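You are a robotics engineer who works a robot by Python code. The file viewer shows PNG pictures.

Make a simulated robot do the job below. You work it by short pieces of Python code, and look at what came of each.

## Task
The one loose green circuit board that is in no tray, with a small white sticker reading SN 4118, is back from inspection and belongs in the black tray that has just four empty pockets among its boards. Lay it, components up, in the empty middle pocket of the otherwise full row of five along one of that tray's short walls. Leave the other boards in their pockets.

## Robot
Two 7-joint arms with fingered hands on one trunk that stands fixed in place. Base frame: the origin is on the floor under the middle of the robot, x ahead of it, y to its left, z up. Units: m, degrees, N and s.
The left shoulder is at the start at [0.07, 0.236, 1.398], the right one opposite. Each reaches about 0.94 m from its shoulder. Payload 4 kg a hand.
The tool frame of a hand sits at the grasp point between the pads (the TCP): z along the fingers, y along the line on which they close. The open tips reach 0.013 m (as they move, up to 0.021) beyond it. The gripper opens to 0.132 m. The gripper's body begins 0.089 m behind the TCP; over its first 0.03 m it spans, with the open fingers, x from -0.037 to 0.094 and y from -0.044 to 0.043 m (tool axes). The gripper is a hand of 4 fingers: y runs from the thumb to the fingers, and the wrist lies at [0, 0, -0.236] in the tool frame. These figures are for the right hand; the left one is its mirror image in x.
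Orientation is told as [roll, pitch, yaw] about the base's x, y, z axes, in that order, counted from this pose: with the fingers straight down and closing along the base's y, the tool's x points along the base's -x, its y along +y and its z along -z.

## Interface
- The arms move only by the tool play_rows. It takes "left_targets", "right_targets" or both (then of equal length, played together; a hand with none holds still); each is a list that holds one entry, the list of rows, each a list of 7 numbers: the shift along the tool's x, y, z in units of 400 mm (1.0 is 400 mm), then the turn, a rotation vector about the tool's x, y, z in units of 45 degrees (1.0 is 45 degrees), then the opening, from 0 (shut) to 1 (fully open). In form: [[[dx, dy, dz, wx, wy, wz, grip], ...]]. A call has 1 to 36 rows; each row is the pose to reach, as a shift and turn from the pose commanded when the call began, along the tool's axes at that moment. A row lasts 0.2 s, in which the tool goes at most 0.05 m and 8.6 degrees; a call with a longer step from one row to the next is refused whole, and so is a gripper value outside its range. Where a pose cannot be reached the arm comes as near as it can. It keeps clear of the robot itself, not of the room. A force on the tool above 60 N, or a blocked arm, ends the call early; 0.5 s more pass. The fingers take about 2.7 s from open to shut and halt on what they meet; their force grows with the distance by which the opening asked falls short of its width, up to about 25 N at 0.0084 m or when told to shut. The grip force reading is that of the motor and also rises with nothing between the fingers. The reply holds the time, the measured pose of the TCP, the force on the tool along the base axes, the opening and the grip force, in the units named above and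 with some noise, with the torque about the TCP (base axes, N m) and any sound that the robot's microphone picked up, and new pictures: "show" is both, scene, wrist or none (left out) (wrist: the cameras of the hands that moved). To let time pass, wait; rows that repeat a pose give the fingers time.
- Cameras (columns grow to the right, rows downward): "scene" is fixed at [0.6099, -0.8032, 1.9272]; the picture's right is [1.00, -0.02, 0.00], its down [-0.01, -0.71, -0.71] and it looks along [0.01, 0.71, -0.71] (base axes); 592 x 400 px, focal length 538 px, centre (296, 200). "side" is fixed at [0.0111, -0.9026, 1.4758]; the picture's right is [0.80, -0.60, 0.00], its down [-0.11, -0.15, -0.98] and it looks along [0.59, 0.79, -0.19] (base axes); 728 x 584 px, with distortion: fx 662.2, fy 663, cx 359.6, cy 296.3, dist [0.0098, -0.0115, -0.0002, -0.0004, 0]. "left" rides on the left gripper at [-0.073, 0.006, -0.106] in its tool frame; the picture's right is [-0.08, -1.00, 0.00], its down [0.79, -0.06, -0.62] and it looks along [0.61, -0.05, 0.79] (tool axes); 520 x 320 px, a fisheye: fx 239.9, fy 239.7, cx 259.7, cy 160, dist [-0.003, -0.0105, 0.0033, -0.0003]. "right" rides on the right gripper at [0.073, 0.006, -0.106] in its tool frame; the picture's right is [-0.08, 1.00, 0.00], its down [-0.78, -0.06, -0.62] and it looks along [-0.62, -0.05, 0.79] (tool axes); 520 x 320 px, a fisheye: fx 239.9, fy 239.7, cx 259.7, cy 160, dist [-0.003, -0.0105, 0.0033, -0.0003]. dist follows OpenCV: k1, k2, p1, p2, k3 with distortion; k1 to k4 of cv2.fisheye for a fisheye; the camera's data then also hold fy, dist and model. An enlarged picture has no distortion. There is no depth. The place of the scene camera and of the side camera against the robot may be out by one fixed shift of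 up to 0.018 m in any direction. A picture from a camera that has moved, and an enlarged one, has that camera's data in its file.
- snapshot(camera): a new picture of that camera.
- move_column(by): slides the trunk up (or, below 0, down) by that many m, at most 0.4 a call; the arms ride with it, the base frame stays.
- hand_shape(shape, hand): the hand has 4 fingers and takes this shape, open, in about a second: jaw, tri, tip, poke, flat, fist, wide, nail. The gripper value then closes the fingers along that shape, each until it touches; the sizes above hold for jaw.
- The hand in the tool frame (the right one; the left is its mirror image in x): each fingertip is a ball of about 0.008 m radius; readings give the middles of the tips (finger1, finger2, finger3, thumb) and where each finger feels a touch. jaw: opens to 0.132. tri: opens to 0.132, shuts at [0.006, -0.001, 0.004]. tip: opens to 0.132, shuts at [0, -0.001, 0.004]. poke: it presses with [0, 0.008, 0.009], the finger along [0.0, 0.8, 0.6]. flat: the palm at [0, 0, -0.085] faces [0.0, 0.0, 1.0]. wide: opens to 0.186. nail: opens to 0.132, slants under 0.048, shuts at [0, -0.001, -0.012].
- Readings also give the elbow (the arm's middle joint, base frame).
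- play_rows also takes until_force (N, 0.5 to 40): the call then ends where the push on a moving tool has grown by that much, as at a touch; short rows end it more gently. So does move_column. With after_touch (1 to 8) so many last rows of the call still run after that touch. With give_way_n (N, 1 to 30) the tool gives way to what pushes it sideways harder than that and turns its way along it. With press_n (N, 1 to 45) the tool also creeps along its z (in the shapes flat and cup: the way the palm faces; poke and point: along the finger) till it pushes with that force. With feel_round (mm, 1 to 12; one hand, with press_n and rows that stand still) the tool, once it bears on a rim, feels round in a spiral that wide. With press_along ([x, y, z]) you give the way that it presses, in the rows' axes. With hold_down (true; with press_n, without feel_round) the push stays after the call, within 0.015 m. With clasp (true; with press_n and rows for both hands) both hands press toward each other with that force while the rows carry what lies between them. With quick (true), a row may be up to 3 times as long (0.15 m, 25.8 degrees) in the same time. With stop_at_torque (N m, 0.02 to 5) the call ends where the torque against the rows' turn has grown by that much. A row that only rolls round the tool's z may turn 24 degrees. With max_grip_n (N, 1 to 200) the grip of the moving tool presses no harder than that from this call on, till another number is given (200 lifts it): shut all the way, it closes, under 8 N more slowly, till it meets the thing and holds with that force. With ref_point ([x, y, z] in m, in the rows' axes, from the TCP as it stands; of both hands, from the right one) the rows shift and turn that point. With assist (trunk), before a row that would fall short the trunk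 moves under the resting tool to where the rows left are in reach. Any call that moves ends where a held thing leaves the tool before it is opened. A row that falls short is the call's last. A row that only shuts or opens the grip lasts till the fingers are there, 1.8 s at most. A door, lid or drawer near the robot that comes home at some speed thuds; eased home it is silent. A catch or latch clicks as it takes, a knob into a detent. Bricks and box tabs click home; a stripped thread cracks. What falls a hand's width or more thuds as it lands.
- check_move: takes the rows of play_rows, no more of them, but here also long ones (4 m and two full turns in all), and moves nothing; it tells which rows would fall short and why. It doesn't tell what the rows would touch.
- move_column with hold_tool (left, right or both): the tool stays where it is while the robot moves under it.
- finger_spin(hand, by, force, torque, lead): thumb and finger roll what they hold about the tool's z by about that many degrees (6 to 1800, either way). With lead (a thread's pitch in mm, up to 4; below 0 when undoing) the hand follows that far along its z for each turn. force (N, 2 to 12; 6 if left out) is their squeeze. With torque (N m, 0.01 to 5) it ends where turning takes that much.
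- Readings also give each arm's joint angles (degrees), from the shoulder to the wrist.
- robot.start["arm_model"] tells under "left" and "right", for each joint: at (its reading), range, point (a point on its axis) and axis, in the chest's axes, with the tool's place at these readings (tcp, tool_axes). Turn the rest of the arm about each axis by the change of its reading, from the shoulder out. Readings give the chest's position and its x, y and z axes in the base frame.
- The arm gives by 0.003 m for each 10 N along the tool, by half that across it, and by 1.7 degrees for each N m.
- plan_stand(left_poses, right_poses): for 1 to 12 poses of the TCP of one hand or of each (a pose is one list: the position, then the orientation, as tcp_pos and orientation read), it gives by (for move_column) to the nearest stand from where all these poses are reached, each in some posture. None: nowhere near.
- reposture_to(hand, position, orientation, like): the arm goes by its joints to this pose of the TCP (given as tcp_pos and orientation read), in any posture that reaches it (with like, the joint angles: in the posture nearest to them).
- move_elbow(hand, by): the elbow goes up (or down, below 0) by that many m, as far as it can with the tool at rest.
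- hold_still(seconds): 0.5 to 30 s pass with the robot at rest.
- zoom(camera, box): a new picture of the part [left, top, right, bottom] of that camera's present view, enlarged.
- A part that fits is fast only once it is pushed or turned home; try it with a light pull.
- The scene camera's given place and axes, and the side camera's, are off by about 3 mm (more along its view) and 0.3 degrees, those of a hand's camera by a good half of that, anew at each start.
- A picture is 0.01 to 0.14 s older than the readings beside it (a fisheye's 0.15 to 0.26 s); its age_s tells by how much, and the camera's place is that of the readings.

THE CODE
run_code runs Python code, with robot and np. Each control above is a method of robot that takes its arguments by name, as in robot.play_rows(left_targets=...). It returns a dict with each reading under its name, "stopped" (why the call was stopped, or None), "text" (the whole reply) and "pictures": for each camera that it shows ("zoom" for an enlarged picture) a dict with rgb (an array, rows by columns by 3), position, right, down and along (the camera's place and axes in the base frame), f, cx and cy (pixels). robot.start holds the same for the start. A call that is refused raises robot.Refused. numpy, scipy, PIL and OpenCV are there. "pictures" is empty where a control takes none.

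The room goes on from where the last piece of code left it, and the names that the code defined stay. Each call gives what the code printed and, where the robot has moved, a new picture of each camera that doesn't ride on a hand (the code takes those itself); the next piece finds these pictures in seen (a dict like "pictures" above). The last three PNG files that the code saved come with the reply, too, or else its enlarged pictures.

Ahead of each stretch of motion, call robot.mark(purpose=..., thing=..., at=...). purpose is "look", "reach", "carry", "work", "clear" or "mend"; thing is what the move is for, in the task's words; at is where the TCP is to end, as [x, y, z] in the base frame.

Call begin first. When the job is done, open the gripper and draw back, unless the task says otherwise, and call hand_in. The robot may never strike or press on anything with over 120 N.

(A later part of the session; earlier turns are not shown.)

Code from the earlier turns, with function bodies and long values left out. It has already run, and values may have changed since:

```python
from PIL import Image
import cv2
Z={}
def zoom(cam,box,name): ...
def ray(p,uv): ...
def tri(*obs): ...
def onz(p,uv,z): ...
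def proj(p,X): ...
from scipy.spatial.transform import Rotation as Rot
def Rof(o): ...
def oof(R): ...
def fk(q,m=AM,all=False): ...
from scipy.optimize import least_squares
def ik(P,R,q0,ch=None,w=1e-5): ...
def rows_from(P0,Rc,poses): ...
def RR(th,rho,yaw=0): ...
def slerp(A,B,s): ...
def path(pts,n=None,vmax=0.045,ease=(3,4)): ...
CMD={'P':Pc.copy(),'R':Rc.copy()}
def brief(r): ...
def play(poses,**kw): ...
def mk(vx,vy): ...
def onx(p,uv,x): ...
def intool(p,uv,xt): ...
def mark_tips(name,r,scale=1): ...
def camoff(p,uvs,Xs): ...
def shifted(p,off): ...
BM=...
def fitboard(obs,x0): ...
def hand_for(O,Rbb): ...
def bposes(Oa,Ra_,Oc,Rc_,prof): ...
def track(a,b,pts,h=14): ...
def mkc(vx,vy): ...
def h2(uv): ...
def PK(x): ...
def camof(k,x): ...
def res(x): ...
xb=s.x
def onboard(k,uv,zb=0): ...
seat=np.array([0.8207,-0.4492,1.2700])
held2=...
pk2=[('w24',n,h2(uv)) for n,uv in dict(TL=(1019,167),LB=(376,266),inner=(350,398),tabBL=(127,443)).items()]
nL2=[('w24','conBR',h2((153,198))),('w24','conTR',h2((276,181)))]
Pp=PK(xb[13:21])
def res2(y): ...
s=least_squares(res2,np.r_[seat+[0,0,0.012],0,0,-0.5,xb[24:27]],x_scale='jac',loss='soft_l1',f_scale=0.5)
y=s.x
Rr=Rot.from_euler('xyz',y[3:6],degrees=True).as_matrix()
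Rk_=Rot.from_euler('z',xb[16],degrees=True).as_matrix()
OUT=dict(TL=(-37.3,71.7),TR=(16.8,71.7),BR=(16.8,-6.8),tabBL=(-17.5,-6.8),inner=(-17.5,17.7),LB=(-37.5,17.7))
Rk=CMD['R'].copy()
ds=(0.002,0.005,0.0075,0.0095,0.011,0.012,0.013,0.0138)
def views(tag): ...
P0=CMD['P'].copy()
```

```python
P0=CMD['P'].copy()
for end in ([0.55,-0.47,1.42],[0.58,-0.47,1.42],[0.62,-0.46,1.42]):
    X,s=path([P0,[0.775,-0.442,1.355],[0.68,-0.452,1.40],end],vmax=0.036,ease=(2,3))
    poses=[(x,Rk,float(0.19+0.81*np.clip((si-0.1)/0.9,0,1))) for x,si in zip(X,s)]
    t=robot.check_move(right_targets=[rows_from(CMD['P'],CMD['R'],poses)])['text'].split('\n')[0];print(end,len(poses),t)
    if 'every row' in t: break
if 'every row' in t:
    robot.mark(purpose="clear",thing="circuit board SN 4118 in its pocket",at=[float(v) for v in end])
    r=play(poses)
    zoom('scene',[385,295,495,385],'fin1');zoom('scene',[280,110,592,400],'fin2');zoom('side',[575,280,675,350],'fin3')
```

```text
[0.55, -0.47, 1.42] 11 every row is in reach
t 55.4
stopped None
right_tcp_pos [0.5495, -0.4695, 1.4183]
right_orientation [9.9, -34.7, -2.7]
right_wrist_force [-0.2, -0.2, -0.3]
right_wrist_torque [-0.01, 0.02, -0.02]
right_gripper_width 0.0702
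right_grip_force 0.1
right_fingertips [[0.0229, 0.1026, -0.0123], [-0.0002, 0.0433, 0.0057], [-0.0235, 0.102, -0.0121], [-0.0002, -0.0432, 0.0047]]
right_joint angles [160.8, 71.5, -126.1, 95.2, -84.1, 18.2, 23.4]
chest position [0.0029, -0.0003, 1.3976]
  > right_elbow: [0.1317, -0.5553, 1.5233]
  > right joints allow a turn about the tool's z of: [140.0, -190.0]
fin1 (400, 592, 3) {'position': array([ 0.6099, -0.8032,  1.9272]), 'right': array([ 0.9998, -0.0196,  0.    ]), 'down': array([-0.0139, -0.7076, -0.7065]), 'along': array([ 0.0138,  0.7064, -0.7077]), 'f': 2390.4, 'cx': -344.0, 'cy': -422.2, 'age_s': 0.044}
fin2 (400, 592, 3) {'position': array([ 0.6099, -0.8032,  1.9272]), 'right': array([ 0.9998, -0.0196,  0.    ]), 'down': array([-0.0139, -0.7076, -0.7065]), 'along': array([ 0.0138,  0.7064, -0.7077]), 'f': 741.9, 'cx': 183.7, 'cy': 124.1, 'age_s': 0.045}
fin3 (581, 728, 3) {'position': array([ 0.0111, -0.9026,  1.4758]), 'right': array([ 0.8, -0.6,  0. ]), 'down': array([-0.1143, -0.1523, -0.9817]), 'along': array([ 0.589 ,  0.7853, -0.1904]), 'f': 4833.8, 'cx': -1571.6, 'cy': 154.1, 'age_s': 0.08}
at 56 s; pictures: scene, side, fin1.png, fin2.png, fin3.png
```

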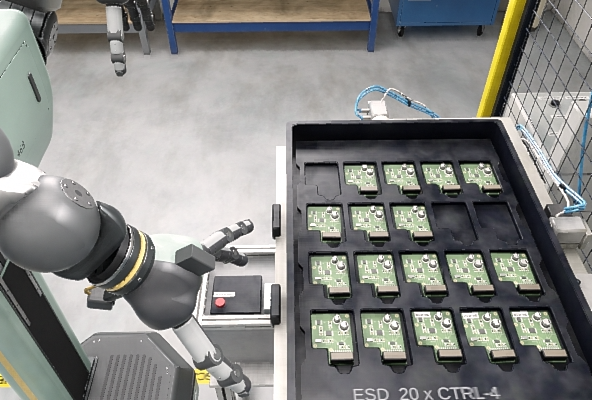

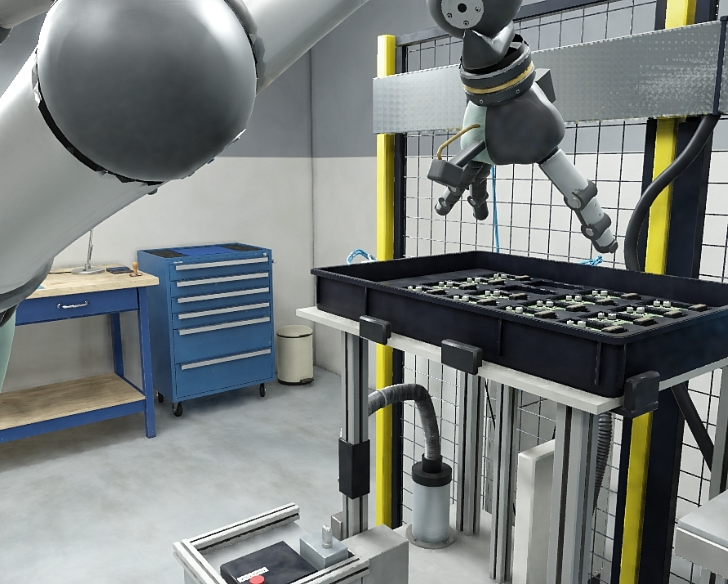

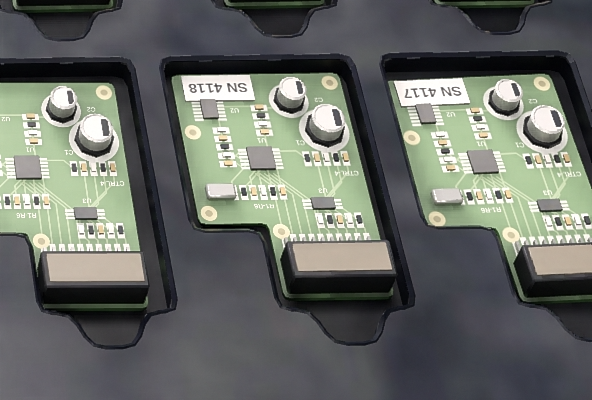

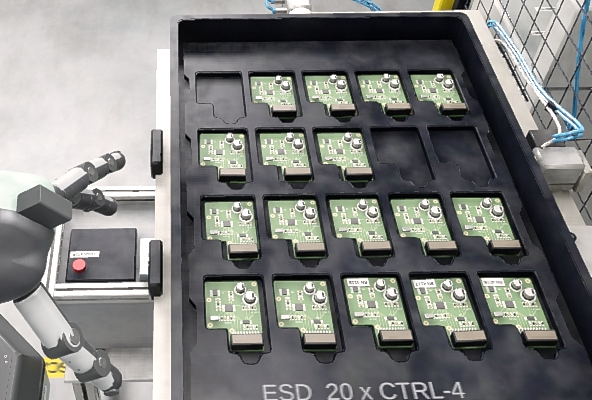

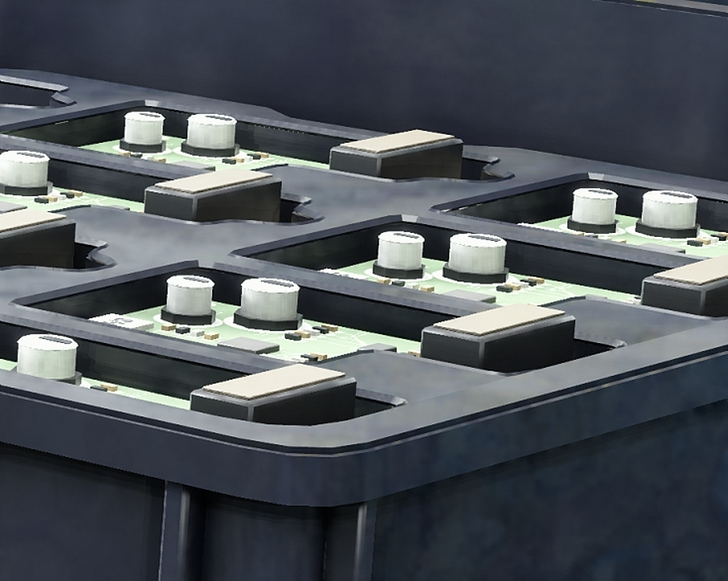

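```python
sF=shifted(Z['fin3'],xb[21:24]);cF=Z['fin1'];BMs={k:v for k,v in BM.items()}
ob=[(cF,n,uv) for n,uv in dict(hTR=(329,82),hL=(193,132),hBL=(208,213),hC=(281,231),cap1=(325,118),cap2=(291,88),conTL=(292,243),conTR=(387,241),conBR=(394,269),conBL=(299,272)).items()]+\
   [(sF,n,uv) for n,uv in dict(cap1=(271,285),cap2=(191,282),conTL=(433,324),conBL=(477,334),conTR=(524,305),conBR=(568,313)).items()]
fitboard(ob,np.r_[seat,0,0,0]);print('neighbours z',xb[6])
pts=[(273,92),(330,92),(386,90),(440,90),(224,153),(285,152),(342,152),(230,222),(296,222),(358,220),(420,220),(484,218),(233,308),(302,308),(443,305),(513,305)]
print(np.abs(track('c','fin2',pts,h=16)).max(axis=1))
zoom('side',[165,490,385,584],'fin4')
```

```text
pose [ 0.8211 -0.4482  1.2703 -0.6645  0.1068  0.1094] resid [0.4 0.7 0.4 0.1 1.3 0.4 0.5 0.6 0.2 0.2 0.4 0.2 0.1 0.4 0.9 0.6]
neighbours z 1.2699749702284633
[0.01 0.04 0.03 0.02 0.03 0.02 0.03 0.01 0.01 0.02 0.01 0.01 0.01 0.01
 0.01 0.01]
fin4 (581, 728, 3) {'position': array([ 0.0111, -0.9026,  1.4758]), 'right': array([ 0.8, -0.6,  0. ]), 'down': array([-0.1143, -0.1523, -0.9817]), 'along': array([ 0.589 ,  0.7853, -0.1904]), 'f': 2194.4, 'cx': 643.6, 'cy': -402.6, 'age_s': 0.08}
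at 56 s; pictures: fin4.png
```

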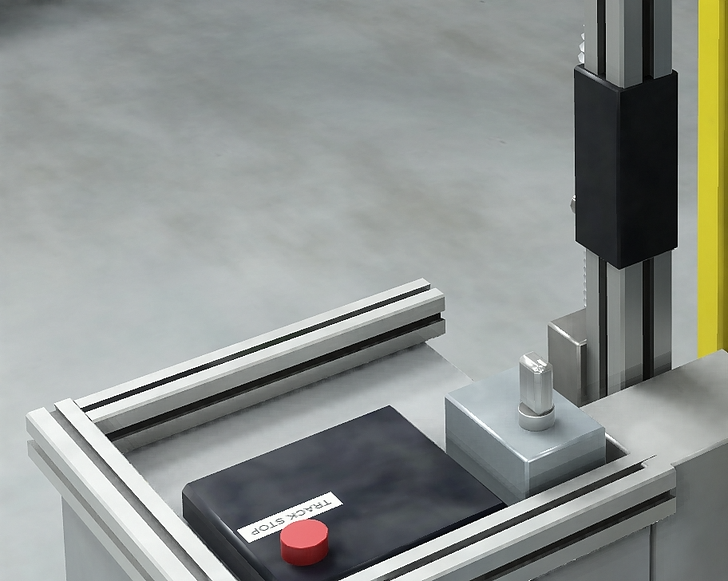

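Request:
hand_in()

```text
Handed in.
```

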